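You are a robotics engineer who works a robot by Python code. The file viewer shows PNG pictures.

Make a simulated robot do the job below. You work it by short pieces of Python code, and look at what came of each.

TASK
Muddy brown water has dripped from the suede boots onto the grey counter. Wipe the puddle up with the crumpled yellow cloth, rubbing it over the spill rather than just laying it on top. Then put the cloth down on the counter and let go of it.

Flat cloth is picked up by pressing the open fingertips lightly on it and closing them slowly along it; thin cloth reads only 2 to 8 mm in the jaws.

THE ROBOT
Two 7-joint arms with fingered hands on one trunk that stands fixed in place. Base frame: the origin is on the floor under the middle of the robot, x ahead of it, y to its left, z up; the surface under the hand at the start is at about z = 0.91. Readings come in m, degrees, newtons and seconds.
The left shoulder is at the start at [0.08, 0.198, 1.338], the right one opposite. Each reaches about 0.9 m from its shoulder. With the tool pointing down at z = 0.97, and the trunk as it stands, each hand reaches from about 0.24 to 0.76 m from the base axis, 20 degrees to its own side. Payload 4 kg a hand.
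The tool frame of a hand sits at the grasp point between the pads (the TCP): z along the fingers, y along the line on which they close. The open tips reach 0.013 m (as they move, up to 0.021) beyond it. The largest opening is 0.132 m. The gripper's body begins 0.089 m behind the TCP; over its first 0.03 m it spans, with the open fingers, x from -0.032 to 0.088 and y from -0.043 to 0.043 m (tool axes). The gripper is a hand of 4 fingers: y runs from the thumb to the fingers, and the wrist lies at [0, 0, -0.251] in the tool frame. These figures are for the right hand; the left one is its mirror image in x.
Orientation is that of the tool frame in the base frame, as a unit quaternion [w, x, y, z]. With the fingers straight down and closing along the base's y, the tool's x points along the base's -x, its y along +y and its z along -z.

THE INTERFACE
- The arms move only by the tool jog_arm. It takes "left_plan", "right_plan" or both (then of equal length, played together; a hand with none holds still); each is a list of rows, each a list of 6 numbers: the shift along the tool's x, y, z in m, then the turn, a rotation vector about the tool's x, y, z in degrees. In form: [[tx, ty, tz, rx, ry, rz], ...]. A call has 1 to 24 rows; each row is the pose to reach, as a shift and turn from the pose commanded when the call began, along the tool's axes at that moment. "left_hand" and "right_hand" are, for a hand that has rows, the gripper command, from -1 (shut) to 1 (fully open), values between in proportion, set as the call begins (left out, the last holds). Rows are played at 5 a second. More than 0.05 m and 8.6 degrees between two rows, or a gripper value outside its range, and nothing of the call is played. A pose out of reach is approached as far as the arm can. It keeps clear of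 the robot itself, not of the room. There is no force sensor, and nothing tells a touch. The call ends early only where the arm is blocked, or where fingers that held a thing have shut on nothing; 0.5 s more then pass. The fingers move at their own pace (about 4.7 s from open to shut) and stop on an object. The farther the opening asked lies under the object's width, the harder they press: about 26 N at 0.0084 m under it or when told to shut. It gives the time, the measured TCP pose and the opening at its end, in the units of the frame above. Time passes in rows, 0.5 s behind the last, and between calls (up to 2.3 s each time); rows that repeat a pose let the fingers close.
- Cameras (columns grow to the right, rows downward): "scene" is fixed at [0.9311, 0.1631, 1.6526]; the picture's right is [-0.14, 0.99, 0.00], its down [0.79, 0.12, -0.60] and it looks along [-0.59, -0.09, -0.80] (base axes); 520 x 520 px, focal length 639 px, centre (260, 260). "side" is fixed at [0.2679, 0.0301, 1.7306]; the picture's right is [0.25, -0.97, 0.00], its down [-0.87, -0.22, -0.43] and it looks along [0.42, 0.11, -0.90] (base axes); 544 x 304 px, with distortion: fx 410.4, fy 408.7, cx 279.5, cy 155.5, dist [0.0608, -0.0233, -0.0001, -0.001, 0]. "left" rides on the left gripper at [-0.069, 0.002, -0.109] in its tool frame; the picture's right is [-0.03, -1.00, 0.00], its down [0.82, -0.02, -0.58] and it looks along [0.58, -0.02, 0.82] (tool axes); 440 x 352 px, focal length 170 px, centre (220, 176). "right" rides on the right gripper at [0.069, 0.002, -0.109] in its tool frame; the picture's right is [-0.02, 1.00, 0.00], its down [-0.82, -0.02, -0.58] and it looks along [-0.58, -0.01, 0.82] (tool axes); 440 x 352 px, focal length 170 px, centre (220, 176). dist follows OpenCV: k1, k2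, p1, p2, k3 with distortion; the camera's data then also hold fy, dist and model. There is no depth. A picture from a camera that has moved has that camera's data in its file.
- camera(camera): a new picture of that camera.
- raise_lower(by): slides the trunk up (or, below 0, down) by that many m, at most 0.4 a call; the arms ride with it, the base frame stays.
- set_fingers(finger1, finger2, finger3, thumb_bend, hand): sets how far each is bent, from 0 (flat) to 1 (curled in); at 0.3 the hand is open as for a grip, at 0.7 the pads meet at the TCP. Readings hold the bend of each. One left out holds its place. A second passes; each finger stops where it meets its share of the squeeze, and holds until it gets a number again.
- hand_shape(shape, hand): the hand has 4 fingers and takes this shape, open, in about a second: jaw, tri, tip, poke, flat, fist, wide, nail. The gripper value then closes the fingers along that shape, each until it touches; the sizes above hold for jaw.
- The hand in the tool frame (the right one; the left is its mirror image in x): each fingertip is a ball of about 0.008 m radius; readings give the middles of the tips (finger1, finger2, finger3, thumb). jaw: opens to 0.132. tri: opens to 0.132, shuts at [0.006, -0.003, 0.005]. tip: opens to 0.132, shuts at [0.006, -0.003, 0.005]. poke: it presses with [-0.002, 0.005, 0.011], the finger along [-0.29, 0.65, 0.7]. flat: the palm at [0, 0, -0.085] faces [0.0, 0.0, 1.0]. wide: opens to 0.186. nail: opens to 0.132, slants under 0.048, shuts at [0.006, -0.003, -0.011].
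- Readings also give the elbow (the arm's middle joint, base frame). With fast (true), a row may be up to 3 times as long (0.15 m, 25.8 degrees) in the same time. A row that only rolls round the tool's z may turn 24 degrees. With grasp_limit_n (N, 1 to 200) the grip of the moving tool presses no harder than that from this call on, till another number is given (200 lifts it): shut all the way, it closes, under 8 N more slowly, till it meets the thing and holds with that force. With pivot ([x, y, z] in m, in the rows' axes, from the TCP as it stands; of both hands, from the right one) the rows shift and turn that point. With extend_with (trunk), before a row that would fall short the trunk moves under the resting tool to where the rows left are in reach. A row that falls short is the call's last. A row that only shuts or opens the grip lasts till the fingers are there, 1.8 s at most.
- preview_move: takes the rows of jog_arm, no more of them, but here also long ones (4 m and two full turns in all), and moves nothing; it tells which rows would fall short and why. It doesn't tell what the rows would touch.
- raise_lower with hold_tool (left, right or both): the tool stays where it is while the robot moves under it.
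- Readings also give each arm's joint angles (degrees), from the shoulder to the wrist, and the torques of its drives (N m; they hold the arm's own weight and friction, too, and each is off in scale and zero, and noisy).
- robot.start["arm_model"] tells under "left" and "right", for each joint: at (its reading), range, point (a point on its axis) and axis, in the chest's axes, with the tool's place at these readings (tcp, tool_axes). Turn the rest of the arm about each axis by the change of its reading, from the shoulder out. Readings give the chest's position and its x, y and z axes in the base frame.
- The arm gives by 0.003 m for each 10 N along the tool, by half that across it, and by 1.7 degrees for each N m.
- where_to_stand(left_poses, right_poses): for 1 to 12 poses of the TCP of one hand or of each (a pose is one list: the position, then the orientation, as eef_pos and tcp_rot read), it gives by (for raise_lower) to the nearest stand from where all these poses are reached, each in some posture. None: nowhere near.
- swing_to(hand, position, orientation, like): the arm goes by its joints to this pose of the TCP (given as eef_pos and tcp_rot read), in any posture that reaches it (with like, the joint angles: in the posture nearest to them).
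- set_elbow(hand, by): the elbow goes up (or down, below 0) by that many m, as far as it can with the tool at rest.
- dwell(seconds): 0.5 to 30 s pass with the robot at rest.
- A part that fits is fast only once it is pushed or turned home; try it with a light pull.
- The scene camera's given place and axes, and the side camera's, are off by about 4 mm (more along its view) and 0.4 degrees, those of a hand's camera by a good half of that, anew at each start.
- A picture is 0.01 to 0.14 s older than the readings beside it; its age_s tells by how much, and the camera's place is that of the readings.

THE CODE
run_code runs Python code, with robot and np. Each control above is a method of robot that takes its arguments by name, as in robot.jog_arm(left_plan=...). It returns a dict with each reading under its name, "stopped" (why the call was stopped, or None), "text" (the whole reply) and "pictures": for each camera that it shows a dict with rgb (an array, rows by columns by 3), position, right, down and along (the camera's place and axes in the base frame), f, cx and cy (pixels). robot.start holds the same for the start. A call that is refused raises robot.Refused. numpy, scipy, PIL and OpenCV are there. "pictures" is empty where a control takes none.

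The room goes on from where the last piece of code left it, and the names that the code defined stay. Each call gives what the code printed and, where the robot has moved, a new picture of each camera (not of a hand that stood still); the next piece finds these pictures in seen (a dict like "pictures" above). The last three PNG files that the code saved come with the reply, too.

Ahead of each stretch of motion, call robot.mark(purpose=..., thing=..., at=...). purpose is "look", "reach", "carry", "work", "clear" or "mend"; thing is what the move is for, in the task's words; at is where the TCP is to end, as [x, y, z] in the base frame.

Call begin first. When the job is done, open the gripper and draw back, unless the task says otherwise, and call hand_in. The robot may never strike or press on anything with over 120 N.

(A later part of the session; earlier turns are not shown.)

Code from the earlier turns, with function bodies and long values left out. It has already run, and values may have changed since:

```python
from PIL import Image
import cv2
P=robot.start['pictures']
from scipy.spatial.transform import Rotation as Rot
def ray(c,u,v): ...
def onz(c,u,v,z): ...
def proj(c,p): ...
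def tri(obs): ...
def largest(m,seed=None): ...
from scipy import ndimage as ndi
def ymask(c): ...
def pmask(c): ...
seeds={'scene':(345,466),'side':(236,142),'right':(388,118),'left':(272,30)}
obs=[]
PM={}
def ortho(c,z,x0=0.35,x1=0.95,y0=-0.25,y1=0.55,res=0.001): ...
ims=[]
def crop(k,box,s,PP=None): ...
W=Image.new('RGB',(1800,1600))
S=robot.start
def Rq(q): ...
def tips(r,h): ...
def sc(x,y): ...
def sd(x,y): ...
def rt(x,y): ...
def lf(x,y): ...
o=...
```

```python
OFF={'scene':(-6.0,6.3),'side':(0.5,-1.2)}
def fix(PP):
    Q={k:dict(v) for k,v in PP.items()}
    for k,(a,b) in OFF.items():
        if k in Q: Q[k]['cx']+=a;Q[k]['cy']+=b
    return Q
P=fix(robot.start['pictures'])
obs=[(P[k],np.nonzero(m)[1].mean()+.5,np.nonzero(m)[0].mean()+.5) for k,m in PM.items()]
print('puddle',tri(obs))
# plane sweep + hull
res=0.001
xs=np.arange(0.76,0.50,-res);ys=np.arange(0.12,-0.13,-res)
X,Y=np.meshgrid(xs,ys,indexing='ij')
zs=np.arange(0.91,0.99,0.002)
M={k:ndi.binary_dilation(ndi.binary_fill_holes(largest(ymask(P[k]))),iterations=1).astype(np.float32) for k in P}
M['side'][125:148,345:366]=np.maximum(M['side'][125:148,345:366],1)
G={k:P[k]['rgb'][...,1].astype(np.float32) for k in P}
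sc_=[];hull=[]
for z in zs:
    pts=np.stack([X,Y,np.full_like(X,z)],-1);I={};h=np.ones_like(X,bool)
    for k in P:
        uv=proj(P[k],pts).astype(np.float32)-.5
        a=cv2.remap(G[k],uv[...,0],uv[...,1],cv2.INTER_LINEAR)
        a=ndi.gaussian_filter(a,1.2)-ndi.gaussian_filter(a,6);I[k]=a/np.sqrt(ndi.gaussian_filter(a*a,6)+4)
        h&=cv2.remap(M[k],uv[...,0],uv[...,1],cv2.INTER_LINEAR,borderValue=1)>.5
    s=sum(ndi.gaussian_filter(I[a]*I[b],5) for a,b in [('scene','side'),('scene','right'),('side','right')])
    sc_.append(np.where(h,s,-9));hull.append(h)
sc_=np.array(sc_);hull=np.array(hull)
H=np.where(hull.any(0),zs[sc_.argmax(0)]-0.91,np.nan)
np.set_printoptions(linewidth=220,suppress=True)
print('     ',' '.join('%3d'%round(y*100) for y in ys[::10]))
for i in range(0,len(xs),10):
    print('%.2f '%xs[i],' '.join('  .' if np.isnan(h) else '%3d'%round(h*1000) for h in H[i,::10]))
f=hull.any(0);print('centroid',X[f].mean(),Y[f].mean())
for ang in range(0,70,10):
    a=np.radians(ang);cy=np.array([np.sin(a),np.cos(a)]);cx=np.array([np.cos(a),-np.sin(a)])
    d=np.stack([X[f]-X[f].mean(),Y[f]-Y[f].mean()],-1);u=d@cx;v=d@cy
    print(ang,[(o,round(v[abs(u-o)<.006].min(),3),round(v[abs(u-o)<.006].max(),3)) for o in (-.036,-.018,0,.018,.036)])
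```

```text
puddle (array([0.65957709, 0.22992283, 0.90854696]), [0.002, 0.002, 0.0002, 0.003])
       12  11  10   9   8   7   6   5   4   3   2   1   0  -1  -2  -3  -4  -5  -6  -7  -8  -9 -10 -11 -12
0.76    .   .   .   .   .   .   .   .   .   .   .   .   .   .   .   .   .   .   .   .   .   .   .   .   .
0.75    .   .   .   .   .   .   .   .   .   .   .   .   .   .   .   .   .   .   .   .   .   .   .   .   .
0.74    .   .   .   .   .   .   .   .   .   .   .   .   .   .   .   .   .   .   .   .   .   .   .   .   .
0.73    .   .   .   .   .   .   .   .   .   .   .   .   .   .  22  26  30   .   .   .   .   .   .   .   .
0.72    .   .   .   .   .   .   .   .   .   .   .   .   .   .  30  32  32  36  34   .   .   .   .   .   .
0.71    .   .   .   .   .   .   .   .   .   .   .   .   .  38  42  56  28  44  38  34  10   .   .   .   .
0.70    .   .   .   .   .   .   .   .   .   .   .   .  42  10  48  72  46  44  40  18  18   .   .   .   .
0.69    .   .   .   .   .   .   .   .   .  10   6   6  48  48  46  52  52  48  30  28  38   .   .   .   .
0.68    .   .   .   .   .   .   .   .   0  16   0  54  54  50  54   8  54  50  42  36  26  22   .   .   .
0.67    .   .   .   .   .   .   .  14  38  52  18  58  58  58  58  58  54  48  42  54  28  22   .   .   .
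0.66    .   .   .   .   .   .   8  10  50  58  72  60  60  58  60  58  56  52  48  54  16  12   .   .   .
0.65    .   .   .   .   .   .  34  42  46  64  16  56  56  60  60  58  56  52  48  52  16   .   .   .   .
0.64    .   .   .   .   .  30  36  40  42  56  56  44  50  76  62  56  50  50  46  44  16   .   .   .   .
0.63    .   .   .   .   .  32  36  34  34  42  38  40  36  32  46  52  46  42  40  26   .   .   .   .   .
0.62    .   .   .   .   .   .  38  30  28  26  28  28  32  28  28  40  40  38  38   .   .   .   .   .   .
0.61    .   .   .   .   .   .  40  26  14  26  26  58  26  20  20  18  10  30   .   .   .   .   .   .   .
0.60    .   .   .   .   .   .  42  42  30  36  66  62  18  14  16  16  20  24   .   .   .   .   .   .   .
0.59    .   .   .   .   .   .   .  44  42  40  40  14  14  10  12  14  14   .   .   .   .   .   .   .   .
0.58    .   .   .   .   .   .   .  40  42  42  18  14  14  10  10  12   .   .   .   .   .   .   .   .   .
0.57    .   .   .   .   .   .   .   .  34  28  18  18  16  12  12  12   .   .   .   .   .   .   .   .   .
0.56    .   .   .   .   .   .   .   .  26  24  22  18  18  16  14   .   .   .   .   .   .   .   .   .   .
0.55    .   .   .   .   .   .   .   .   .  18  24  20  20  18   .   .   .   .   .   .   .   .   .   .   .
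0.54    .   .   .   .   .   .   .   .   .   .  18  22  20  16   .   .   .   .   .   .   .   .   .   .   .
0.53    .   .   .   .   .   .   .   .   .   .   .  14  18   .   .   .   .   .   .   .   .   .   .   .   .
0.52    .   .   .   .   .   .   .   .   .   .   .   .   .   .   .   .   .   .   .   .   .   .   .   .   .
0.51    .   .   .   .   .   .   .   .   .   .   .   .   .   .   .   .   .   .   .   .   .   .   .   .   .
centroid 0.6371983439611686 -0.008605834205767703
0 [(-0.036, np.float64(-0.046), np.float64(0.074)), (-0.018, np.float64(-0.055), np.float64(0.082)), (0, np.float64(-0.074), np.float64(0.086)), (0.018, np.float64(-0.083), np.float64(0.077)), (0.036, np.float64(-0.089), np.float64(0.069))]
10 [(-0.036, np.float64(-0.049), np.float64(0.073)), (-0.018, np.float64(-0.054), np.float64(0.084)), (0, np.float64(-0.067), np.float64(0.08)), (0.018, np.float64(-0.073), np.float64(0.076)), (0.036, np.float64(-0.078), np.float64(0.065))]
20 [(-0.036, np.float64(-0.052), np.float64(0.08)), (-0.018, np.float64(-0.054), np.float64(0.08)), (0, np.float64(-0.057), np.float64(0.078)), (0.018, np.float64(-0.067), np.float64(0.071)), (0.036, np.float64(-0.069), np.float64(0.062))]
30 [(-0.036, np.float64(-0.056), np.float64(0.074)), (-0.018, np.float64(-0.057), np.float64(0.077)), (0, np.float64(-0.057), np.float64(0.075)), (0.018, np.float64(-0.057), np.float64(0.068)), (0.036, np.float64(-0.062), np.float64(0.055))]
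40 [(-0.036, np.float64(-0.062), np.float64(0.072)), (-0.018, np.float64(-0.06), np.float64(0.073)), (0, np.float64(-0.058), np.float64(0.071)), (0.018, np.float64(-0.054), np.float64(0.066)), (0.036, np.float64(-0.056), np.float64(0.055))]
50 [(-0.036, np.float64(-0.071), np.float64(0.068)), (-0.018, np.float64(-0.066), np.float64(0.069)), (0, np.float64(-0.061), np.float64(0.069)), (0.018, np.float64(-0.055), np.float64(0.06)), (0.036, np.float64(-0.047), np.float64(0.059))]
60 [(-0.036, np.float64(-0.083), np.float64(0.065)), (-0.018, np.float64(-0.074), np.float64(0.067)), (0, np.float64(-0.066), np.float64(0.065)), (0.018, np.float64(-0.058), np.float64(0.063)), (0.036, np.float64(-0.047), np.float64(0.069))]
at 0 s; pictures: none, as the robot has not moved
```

```python
W=Image.new('RGB',(1700,900))
W.paste(crop('side',(430,0,544,128),7),(0,0))
W.paste(crop('right',(0,160,160,340),5),(850,0))
W.save('b.png')
print(tri([(P['side'],530,86),(P['right'],58,294)]))
CMD={h:(np.array(S[h+'_eef_pos']),Rq(S[h+'_tcp_rot'])) for h in ['left','right']}
DOWN=Rq([0,0,1,0])
def yaw(a): return Rot.from_euler('z',a,degrees=True)*DOWN
def rows(h,poses):
    p0,R0=CMD[h]
    return [list(map(float,np.r_[R0.inv().apply(np.array(p)-p0),(R0.inv()*R).as_rotvec(degrees=True)])) for p,R in poses]
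def ease(n): 
    t=np.arange(1,n+1)/n; return t*t*(3-2*t)
def bez(pts,t):
    pts=[np.array(p,float) for p in pts]
    while len(pts)>1: pts=[a*(1-t)+b*t for a,b in zip(pts,pts[1:])]
    return pts[0]
GR=np.array([0.649,-0.011]);YAW=-38
n=15
Lp=[(bez([CMD['left'][0],[0.60,0.17,1.10],[GR[0],GR[1]+0.01,1.08],[GR[0],GR[1],1.02]],t),yaw(YAW*t)) for t in ease(n)]
Rp=[(bez([CMD['right'][0],[0.58,-0.14,1.115],[0.57,-0.235,1.112]],t),CMD['right'][1]) for t in list(ease(8))+[1]*(n-8)]
print(np.linalg.norm(np.diff([p for p,_ in Lp],axis=0),axis=1).round(3))
print(robot.preview_move(left_plan=rows('left',Lp),right_plan=rows('right',Rp))['text'])
more=[([*GR,0.935],yaw(YAW)),([0.66,0.12,0.96],yaw(YAW)),([0.69,0.23,0.93],yaw(YAW)),([0.69,0.31,0.93],yaw(YAW)),([0.62,0.31,0.93],yaw(YAW)),([0.72,0.23,0.93],yaw(YAW))]
print(robot.preview_move(left_plan=rows('left',Lp+more),right_plan=rows('right',Rp+[Rp[-1]]*len(more)))['text'])
```

```text
(array([ 0.77392371, -0.27493198,  1.14493261]), [0.0038, 0.0038])
[0.016 0.026 0.033 0.039 0.042 0.042 0.04  0.035 0.028 0.022 0.016 0.011 0.007 0.002]
every row is in reach
left fingertips at the last pose, as now bent (base frame): [[0.708, 0.035, 1.018], [0.679, 0.057, 1.018], [0.588, -0.059, 1.018], [0.616, -0.082, 1.018]]
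right fingertips at the last pose, as now bent (base frame): [[0.551, -0.162, 1.108], [0.587, -0.162, 1.108], [0.587, -0.31, 1.108], [0.551, -0.31, 1.108]]
left hand would fall short: row 21 (row 21: the arm is stretched; short by 0.013 m and 0.0 degrees; the last pose is in reach with the trunk moved by -0.05 m; with extend_with the robot looks for a place from which the rows are in reach)
left fingertips at the last pose, as now bent (base frame): [[0.779, 0.276, 0.928], [0.75, 0.298, 0.927], [0.659, 0.181, 0.928], [0.688, 0.159, 0.928]]
right fingertips at the last pose, as now bent (base frame): [[0.551, -0.162, 1.108], [0.587, -0.162, 1.108], [0.587, -0.31, 1.108], [0.551, -0.31, 1.108]]
at 0 s; pictures: scene, side, b.png
```

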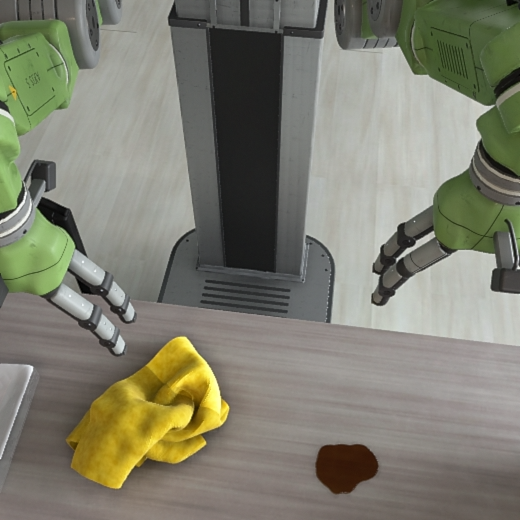

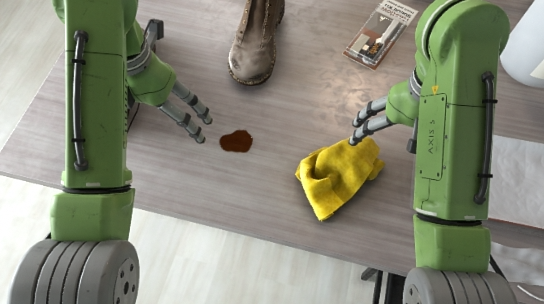

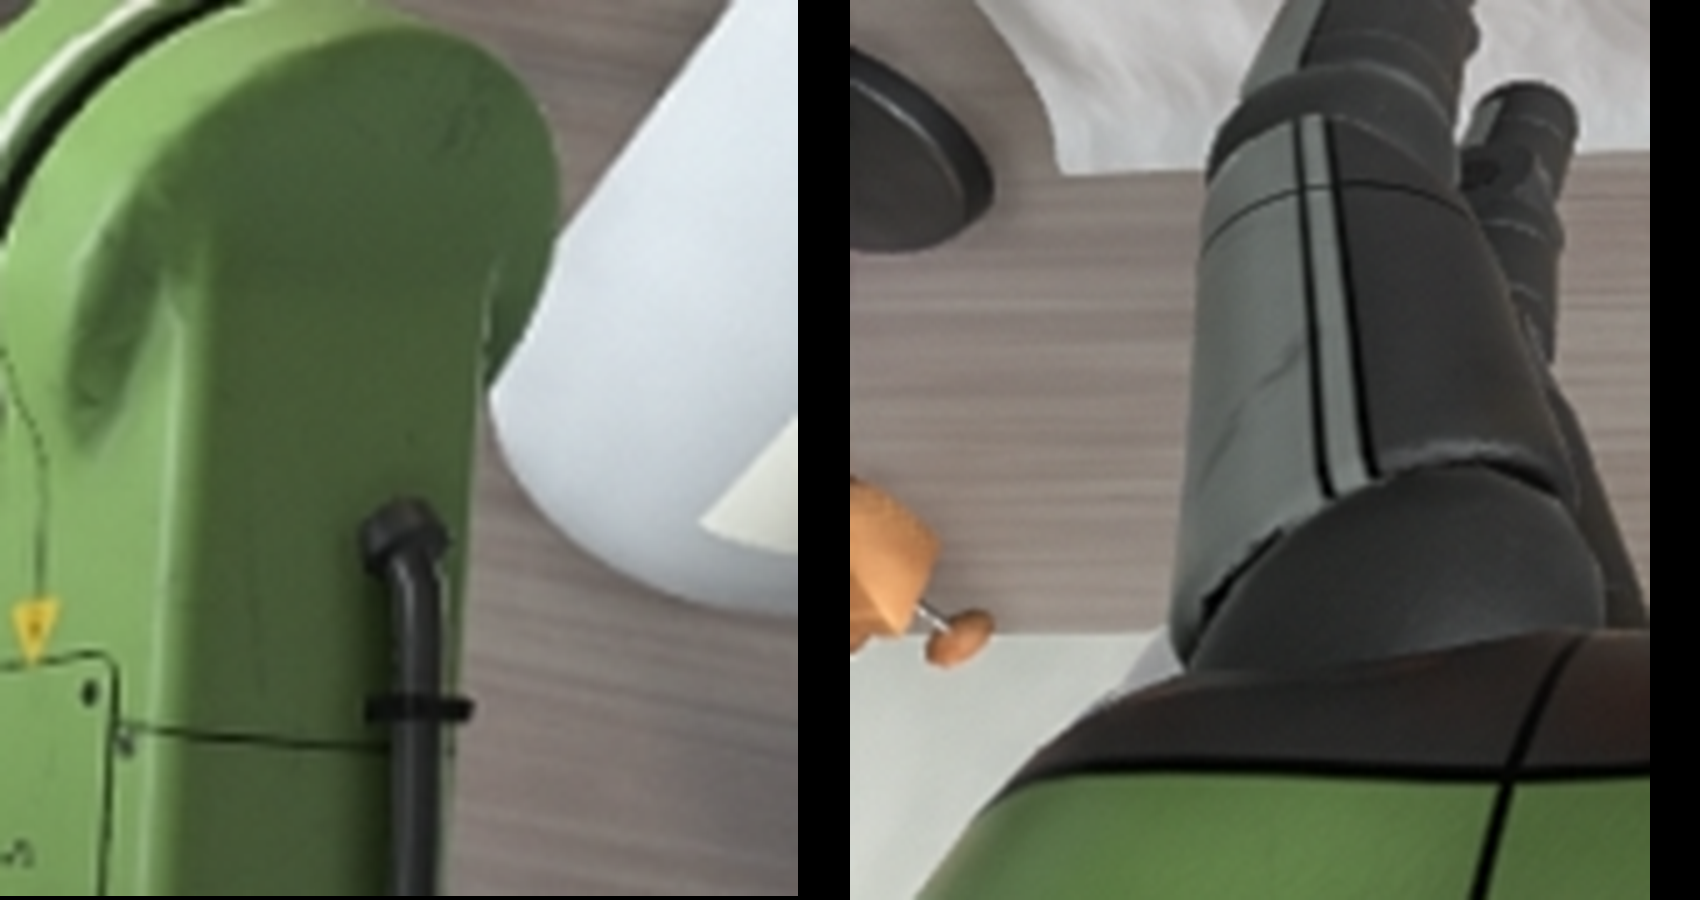

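```python
def show(r,hs=('left',)):
    print('t',r['t'],'stopped',r['stopped'])
    for h in hs:
        for k in ['eef_pos','tcp_rot','grip_width','bend','fingertips','joint angles','joint torques']: print(' ',h,k,r[h+'_'+k])
    print('  chest',r['chest position'])
LOG=[]
def go(L=None,R=None,**kw):
    a={}
    if L: a['left_plan']=rows('left',L)
    if R: a['right_plan']=rows('right',R)
    r=robot.jog_arm(**a,**kw)
    for h,pl in (('left',L),('right',R)):
        if pl:
            CMD[h]=(np.array(pl[-1][0],float),pl[-1][1]) if not r['stopped'] else (np.array(r[h+'_eef_pos']),Rq(r[h+'_tcp_rot']))
    LOG.append((CMD['left'][0].copy(),r))
    return r
Rp=[(bez([CMD['right'][0],[0.575,-0.13,1.113],[0.555,-0.235,1.108]],t),CMD['right'][1]) for t in list(ease(8))+[1]*(n-8)]
pv=robot.preview_move(left_plan=rows('left',Lp),right_plan=rows('right',Rp))['text'];print(pv)
if pv.startswith('every row'):
    robot.mark(purpose='reach',thing='crumpled yellow cloth',at=[GR[0],GR[1],1.02])
    r=go(Lp,Rp,left_hand=1);show(r,('left','right'))
```

```text
every row is in reach
left fingertips at the last pose, as now bent (base frame): [[0.708, 0.035, 1.018], [0.679, 0.057, 1.018], [0.588, -0.059, 1.018], [0.616, -0.082, 1.018]]
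right fingertips at the last pose, as now bent (base frame): [[0.536, -0.162, 1.104], [0.572, -0.162, 1.104], [0.572, -0.31, 1.104], [0.536, -0.31, 1.104]]
t 4.3 stopped None
  left eef_pos [0.6484, -0.0127, 1.0197]
  left tcp_rot [0.001, 0.328, 0.945, 0.0]
  left grip_width 0.1315
  left bend [0.3, 0.3, 0.3, 0.3]
  left fingertips [[-0.0178, 0.0739, 0.0047], [0.0177, 0.0744, 0.005], [0.0181, -0.0734, 0.0051], [-0.0185, -0.0741, 0.0053]]
  left joint angles [-20.4, 48.0, 33.5, 23.2, 48.1, -131.8, 120.4]
  left joint torques [1.18, 23.28, 13.86, 9.52, 0.18, 0.08, -0.23]
  right eef_pos [0.5541, -0.236, 1.1107]
  right tcp_rot [-0.001, 0.0, 1.0, 0.0]
  right grip_width 0.132
  right bend [0.3, 0.3, 0.3, 0.3]
  right fingertips [[0.0173, 0.0738, 0.0055], [-0.0181, 0.0749, 0.005], [-0.0185, -0.0741, 0.0051], [0.0184, -0.0742, 0.0049]]
  right joint angles [4.6, 12.1, 94.9, 10.7, 107.7, 161.9, 13.0]
  right joint torques [-0.23, 22.57, 7.65, 5.48, -0.14, 0.3, -0.09]
  chest [0.0049, -0.0015, 1.3339]
at 4 s; pictures: scene, right, left, side
```

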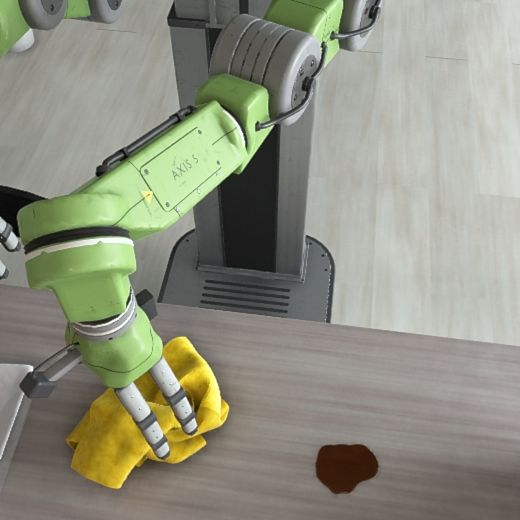

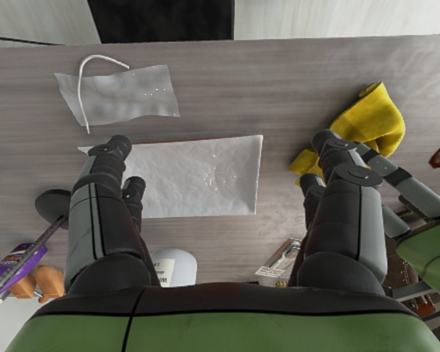

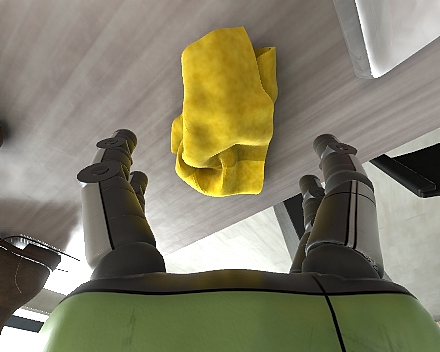

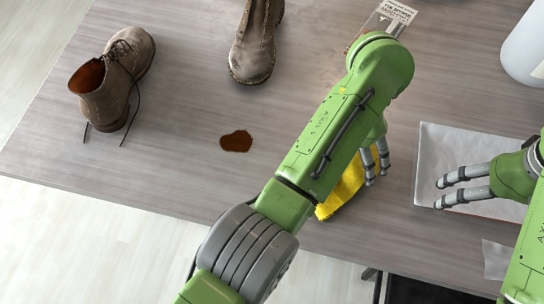

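```python
P1=fix(seen)
T=tips(r,'left')
im=np.array(Image.fromarray(P1['left']['rgb']).resize((1760,1408),Image.LANCZOS))
for z,col in [(0.96,(0,0,255)),(0.94,(0,255,0)),(0.925,(255,0,0)),(0.91,(255,0,255))]:
    for t in list(T)+[r['left_eef_pos']]:
        u=proj(P1['left'],[t[0],t[1],z])*4;cv2.circle(im,(int(u[0]),int(u[1])),6,col,2)
Image.fromarray(im).crop((400,0,1400,950)).save('a.png')
Image.fromarray(np.hstack([ortho(P1['side'],0.91,0.4,1.0,-0.25,0.7)])).save('b.png')
```

```text
at 4 s; pictures: a.png, b.png
```

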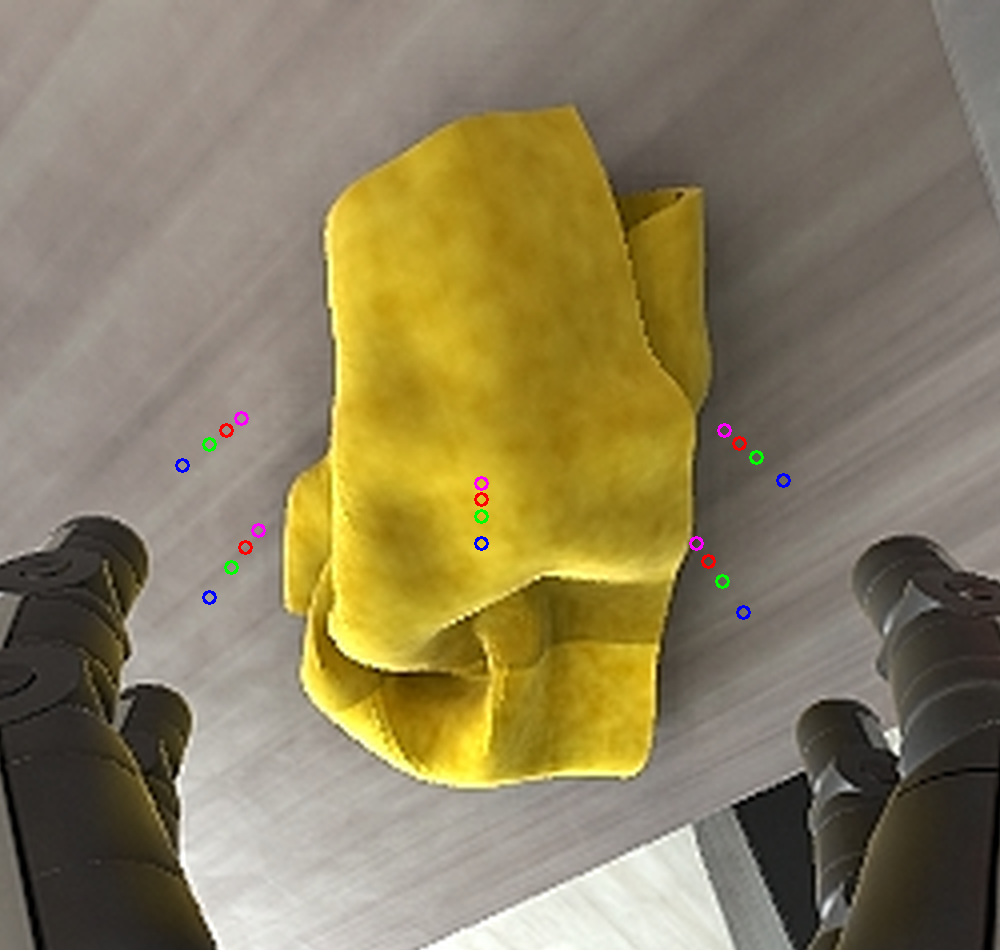

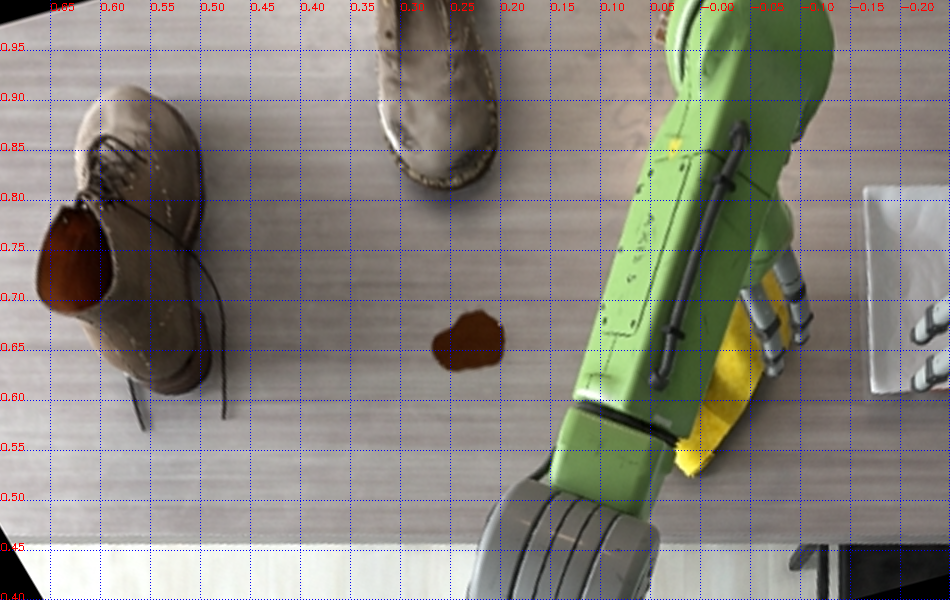

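```python
def line(p1,n,R1=None,h='left'):
    p0,R0=CMD[h];R1=R1 if R1 is not None else R0
    rv=(R0.inv()*R1).as_rotvec()
    return [(p0+(np.array(p1)-p0)*t,R0*Rot.from_rotvec(rv*t)) for t in ease(n)]
g=[0.647,-0.013,0.938]
robot.mark(purpose='reach',thing='crumpled yellow cloth',at=g)
r=go(line(g,6));show(r)
if not r['stopped']:
    r=go([CMD['left']],left_hand=-1);show(r)
```

```text
t 5.9 stopped None
  left eef_pos [0.6473, -0.0132, 0.9407]
  left tcp_rot [0.0, 0.328, 0.945, 0.0]
  left grip_width 0.1315
  left bend [0.3, 0.3, 0.3, 0.3]
  left fingertips [[-0.0178, 0.0739, 0.0047], [0.0177, 0.0744, 0.005], [0.0181, -0.0734, 0.0051], [-0.0185, -0.0741, 0.0053]]
  left joint angles [-20.5, 46.9, 23.6, 25.8, 39.8, -118.3, 112.3]
  left joint torques [1.76, 22.73, 13.87, 9.77, 0.1, 0.11, -0.26]
  chest [0.0051, -0.0017, 1.3339]
t 11.1 stopped None
  left eef_pos [0.6473, -0.013, 0.9411]
  left tcp_rot [0.0, 0.328, 0.945, 0.001]
  left grip_width 0.0069
  left bend [0.69, 0.66, 0.67, 0.68]
  left fingertips [[-0.0183, 0.0104, 0.0048], [0.0176, 0.015, 0.0049], [0.018, -0.0136, 0.0045], [-0.0187, -0.0116, 0.0044]]
  left joint angles [-20.5, 46.9, 23.7, 25.9, 39.7, -118.4, 112.3]
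  left joint torques [0.82, 21.18, 14.16, 9.8, 0.16, 0.14, -0.19]
  chest [0.0049, -0.0016, 1.3339]
at 11 s; pictures: scene, left, side
```

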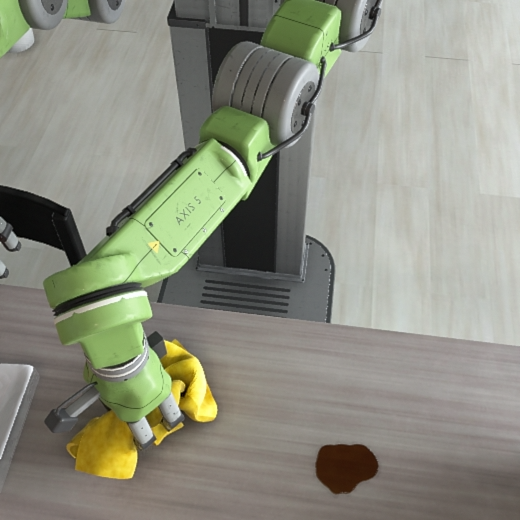

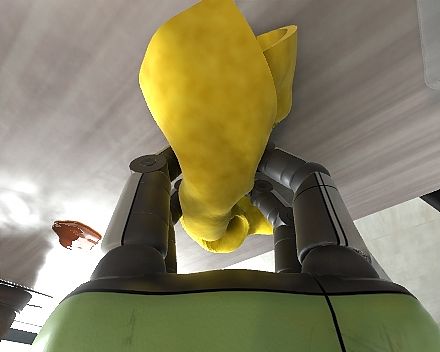

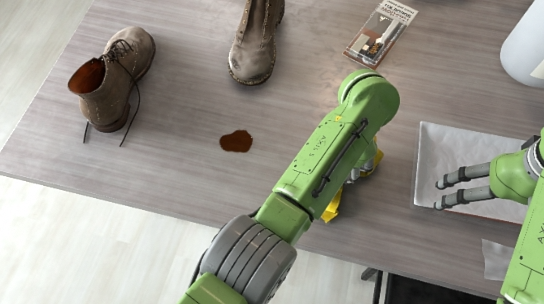

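```python
P2=fix(seen)
end=np.array([0.655,0.14,0.975])
robot.mark(purpose='carry',thing='crumpled yellow cloth',at=end.tolist())
p0=CMD['left'][0]
L=[(bez([p0,p0+[0,0,0.06],[0.652,0.07,0.995],end],t),yaw(YAW+(-15-YAW)*t*t)) for t in ease(11)]
r=go(L);show(r)
```

```text
t 13.9 stopped None
  left eef_pos [0.6536, 0.1386, 0.9781]
  left tcp_rot [0.002, 0.13, 0.991, 0.0]
  left grip_width 0.0073
  left bend [0.69, 0.67, 0.68, 0.68]
  left fingertips [[-0.0183, 0.0104, 0.0048], [0.0176, 0.015, 0.0049], [0.0181, -0.0117, 0.0049], [-0.0174, -0.0121, 0.0051]]
  left joint angles [-5.9, 34.4, 44.5, 24.0, 46.0, -128.6, 126.9]
  left joint torques [1.97, 20.58, 14.01, 9.95, 0.14, 0.11, 0.03]
  chest [0.0051, -0.001, 1.3339]
at 14 s; pictures: scene, left, side
```

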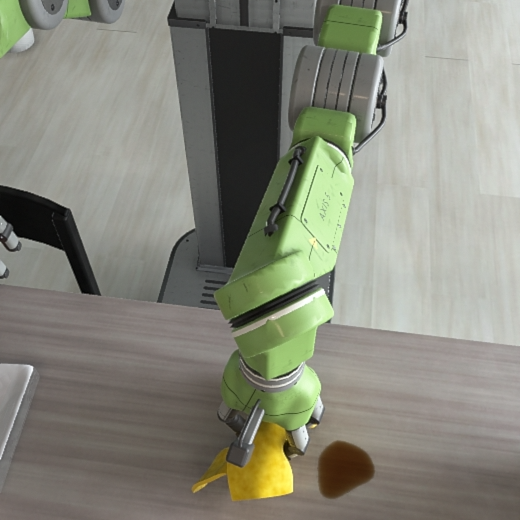

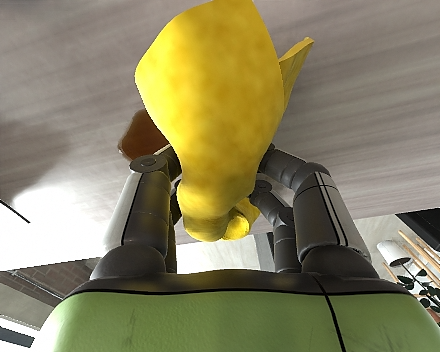

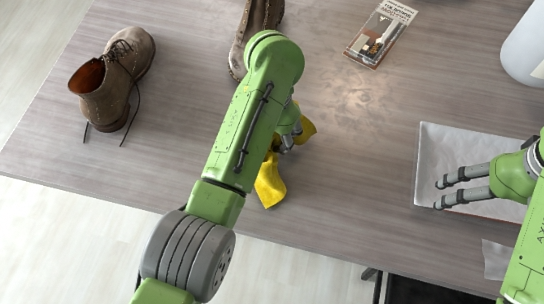

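```python
P3=fix(seen);P3['right']=robot.camera(camera='right')['pictures']['right']
W=Image.new('RGB',(1900,1500))
W.paste(crop('scene',(180,370,400,520),5,P3),(0,0))
W.paste(crop('side',(230,95,330,220),6,P3),(1150,0))
W.paste(crop('right',(320,80,440,200),6,P3),(0,760))
W.paste(crop('left',(80,0,340,250),3,P3),(900,750))
W.save('b.png')
print(proj(P3['right'],tips(r,'left')),proj(P3['right'],[0.654,0.139,0.91]))
```

```text
[[434.0277044  178.59274282]
 [456.23035528 162.16082149]
 [443.83016072 158.65046166]
 [424.10687008 175.69600205]] [406.21529345 152.23195901]
at 14 s; pictures: b.png
```

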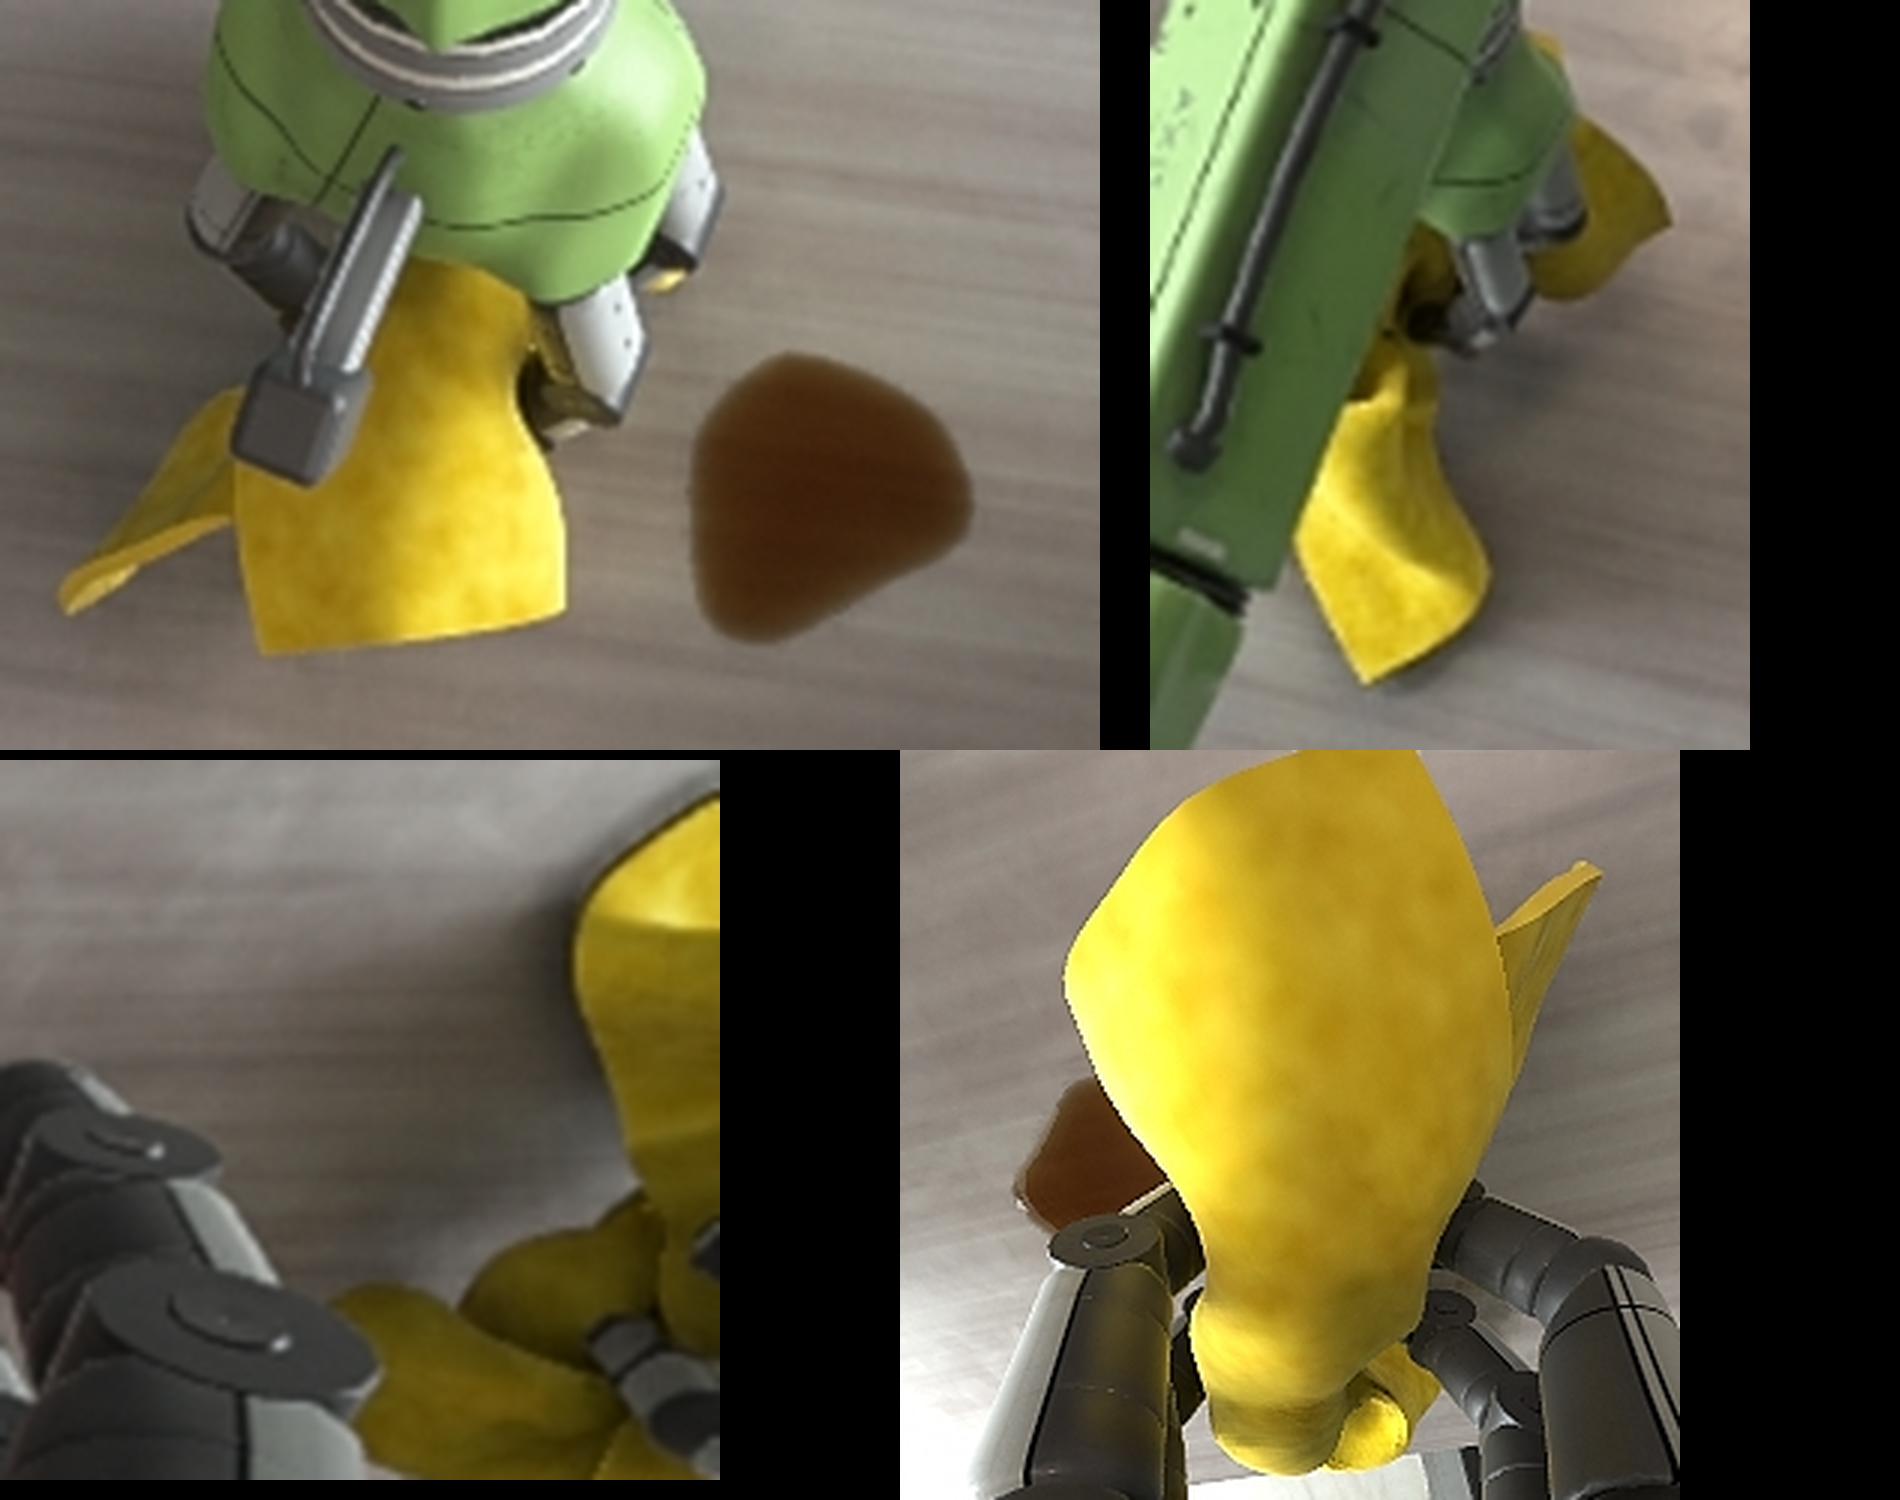

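```python
ZW=0.929
R15=yaw(-15)
pts=[(0.657,0.144,0.967),(0.661,0.153,0.950),(0.665,0.165,0.936),(0.668,0.180,0.930)]
pts+=[(0.670,0.197,ZW),(0.672,0.215,ZW),(0.672,0.233,ZW),(0.671,0.251,ZW),(0.670,0.268,ZW),(0.667,0.283,ZW),(0.662,0.293,ZW),(0.655,0.295,ZW),(0.650,0.287,ZW),(0.648,0.272,ZW),(0.647,0.254,ZW),(0.647,0.235,ZW),(0.647,0.216,ZW),(0.648,0.197,ZW),(0.650,0.178,ZW),(0.653,0.160,ZW),(0.657,0.147,ZW),(0.661,0.142,ZW)]
robot.mark(purpose='work',thing='puddle of muddy water',at=list(pts[-1]))
r=go([(np.array(p),R15) for p in pts]);show(r)
```

```text
t 18.7 stopped None
  left eef_pos [0.6599, 0.142, 0.9351]
  left tcp_rot [0.0, 0.129, 0.992, 0.002]
  left grip_width 0.0075
  left bend [0.69, 0.67, 0.68, 0.68]
  left fingertips [[-0.0183, 0.0104, 0.0048], [0.0176, 0.015, 0.0049], [0.0181, -0.0117, 0.0049], [-0.0174, -0.0121, 0.0051]]
  left joint angles [-5.5, 37.1, 36.5, 24.0, 41.0, -120.4, 121.8]
  left joint torques [0.46, 17.15, 11.51, 8.3, 0.85, 0.63, 0.0]
  chest [0.0035, -0.001, 1.3298]
at 19 s; pictures: scene, left, side
```

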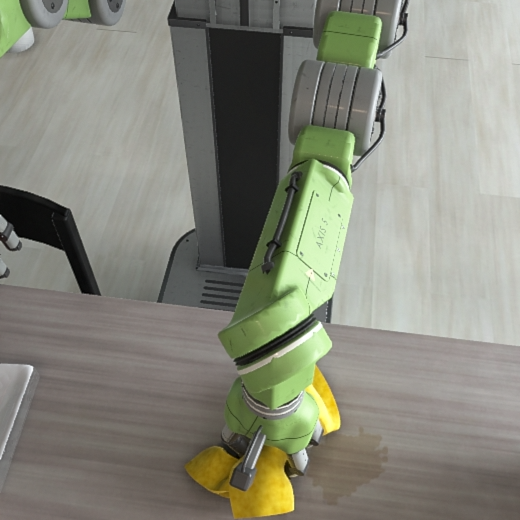

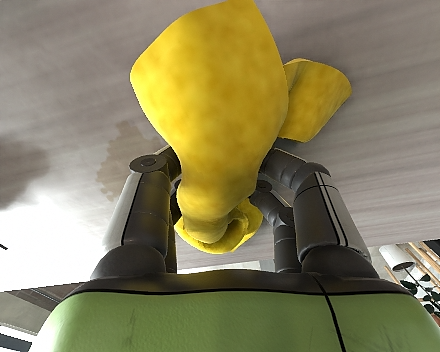

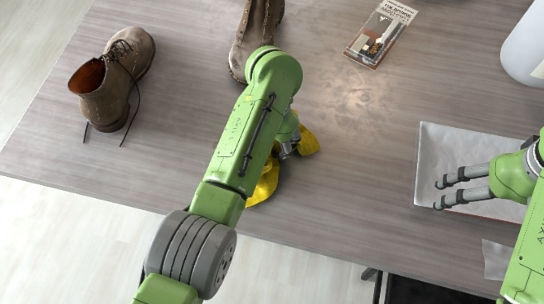

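```python
P4=fix(seen)
def diffview(Q,k,name,box=(0.53,0.79,0.05,0.40,0.0005)):
    a=ortho(Q[k],0.91,*box)
    A=ndi.gaussian_filter(Q[k]['rgb'].astype(float),(1,1,0));B=ndi.gaussian_filter(P1[k]['rgb'].astype(float) if k=='scene' else P[k]['rgb'].astype(float),(1,1,0))
    d=np.log((A[...,0]+1)/(A[...,2]+1))-np.log((B[...,0]+1)/(B[...,2]+1))
    c=dict(Q[k]);c['rgb']=np.repeat(np.clip(128+d*700,0,255).astype(np.uint8)[...,None],3,2)
    Image.fromarray(np.hstack([a,ortho(c,0.91,*box)])).save(name)
diffview(P4,'scene','a.png')
crop('scene',(170,350,430,520),6,P4).save('b.png')
```

```text
at 19 s; pictures: a.png, b.png
```

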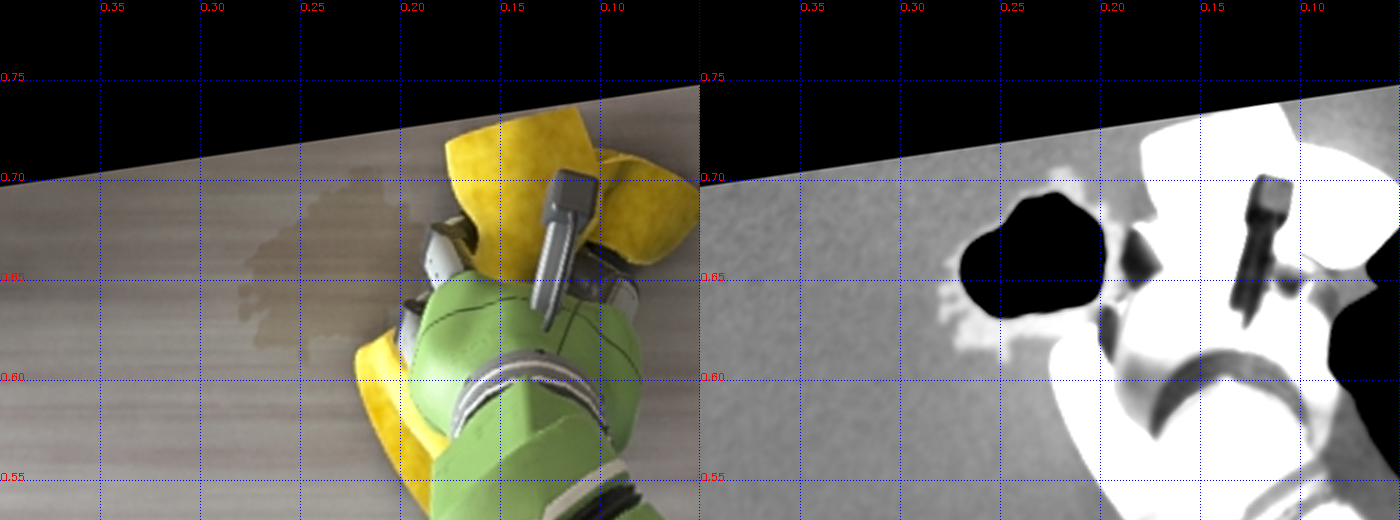

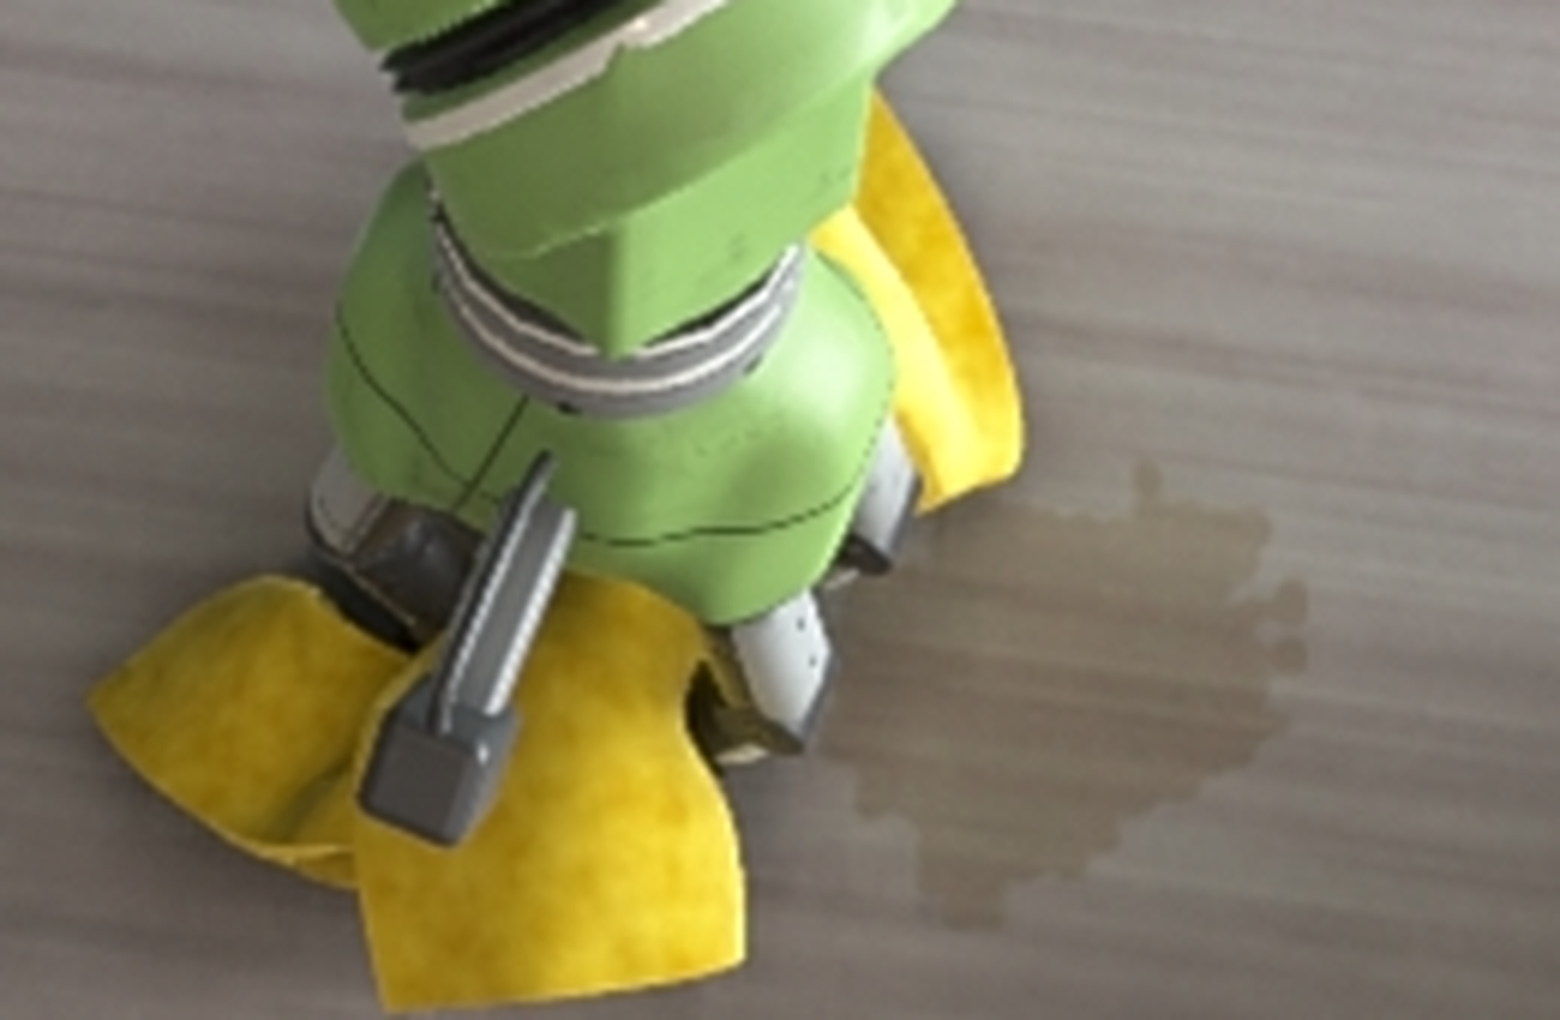

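```python
def loop(xa,xb,y0,y1,y2,n=24,z=None):
    z=z or ZW
    xc=0.66;out=[]
    for i in range(1,n+1):
        a=2*np.pi*i/n;s=np.sin(a);k=np.sign(s)*min(1,abs(s)*1.25)
        x=xc+(xa-xc)*k if s>0 else xc+(xc-xb)*k
        ya=y0 if a<=np.pi else y2
        out.append((np.array([x,ya+(y1-ya)*(1-np.cos(a))/2,z]),R15))
    return out
robot.mark(purpose='work',thing='puddle of muddy water',at=[0.66,0.125,ZW])
r=go(loop(0.688,0.628,0.142,0.295,0.16));show(r)
if not r['stopped']:
    r=go(loop(0.675,0.645,0.16,0.295,0.125));show(r)
```

```text
t 24.0 stopped None
  left eef_pos [0.6578, 0.1585, 0.9352]
  left tcp_rot [-0.001, 0.128, 0.992, 0.001]
  left grip_width 0.0075
  left bend [0.69, 0.67, 0.68, 0.68]
  left fingertips [[-0.0183, 0.0104, 0.0048], [0.0176, 0.015, 0.0049], [0.0181, -0.0117, 0.0049], [-0.0174, -0.0121, 0.0051]]
  left joint angles [-3.8, 35.4, 41.1, 20.1, 40.2, -118.9, 119.3]
  left joint torques [0.73, 17.75, 11.64, 8.23, 0.6, 0.66, -0.13]
  chest [0.0035, -0.0013, 1.3298]
t 29.3 stopped None
  left eef_pos [0.6588, 0.1264, 0.9344]
  left tcp_rot [-0.001, 0.128, 0.992, 0.002]
  left grip_width 0.0075
  left bend [0.69, 0.67, 0.68, 0.68]
  left fingertips [[-0.0183, 0.0104, 0.0048], [0.0176, 0.015, 0.0049], [0.0181, -0.0117, 0.0049], [-0.0174, -0.0121, 0.0051]]
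  left joint angles [-7.1, 37.4, 42.0, 14.9, 38.2, -115.4, 120.7]
  left joint torques [0.55, 17.84, 12.01, 7.68, 0.67, 0.72, -0.07]
  chest [0.0032, -0.0012, 1.3298]
at 29 s; pictures: scene, left, side
```

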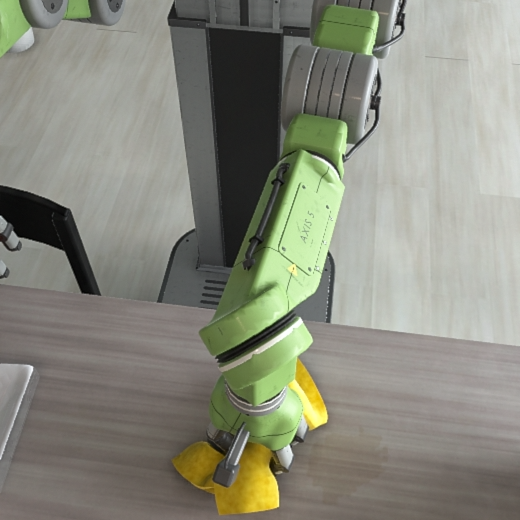

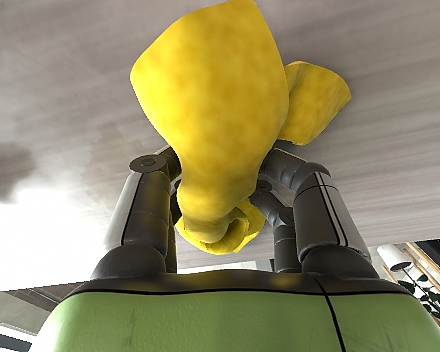

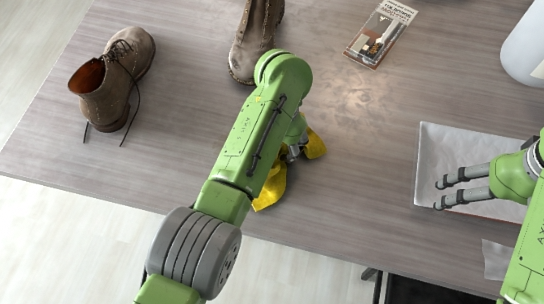

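```python
P5=fix(seen)
def chroma(Q,k='scene'):
    A=ndi.gaussian_filter(Q[k]['rgb'].astype(float),(1.2,1.2,0))
    return np.log((A[...,0]*.3+A[...,1]*.7+1)/(A[...,2]+1))
def cview(Qs,name):
    out=[]
    for Q in Qs:
        d=chroma(Q);ref=np.median(d[440:490,400:430]);print(round(float(np.median(d[450:480,335:370])-ref),4))
        c=dict(Q['scene']);c['rgb']=np.repeat(np.clip(100+(d-ref)*1500,0,255).astype(np.uint8)[...,None],3,2)
        out.append(ortho(c,0.91,0.53,0.76,0.05,0.40,0.0005))
    Image.fromarray(np.hstack(out)).save(name)
cview([P4,P5],'a.png')
crop('scene',(170,350,430,520),6,P5).save('b.png')
```

```text
0.1105
0.0598
at 29 s; pictures: a.png, b.png
```

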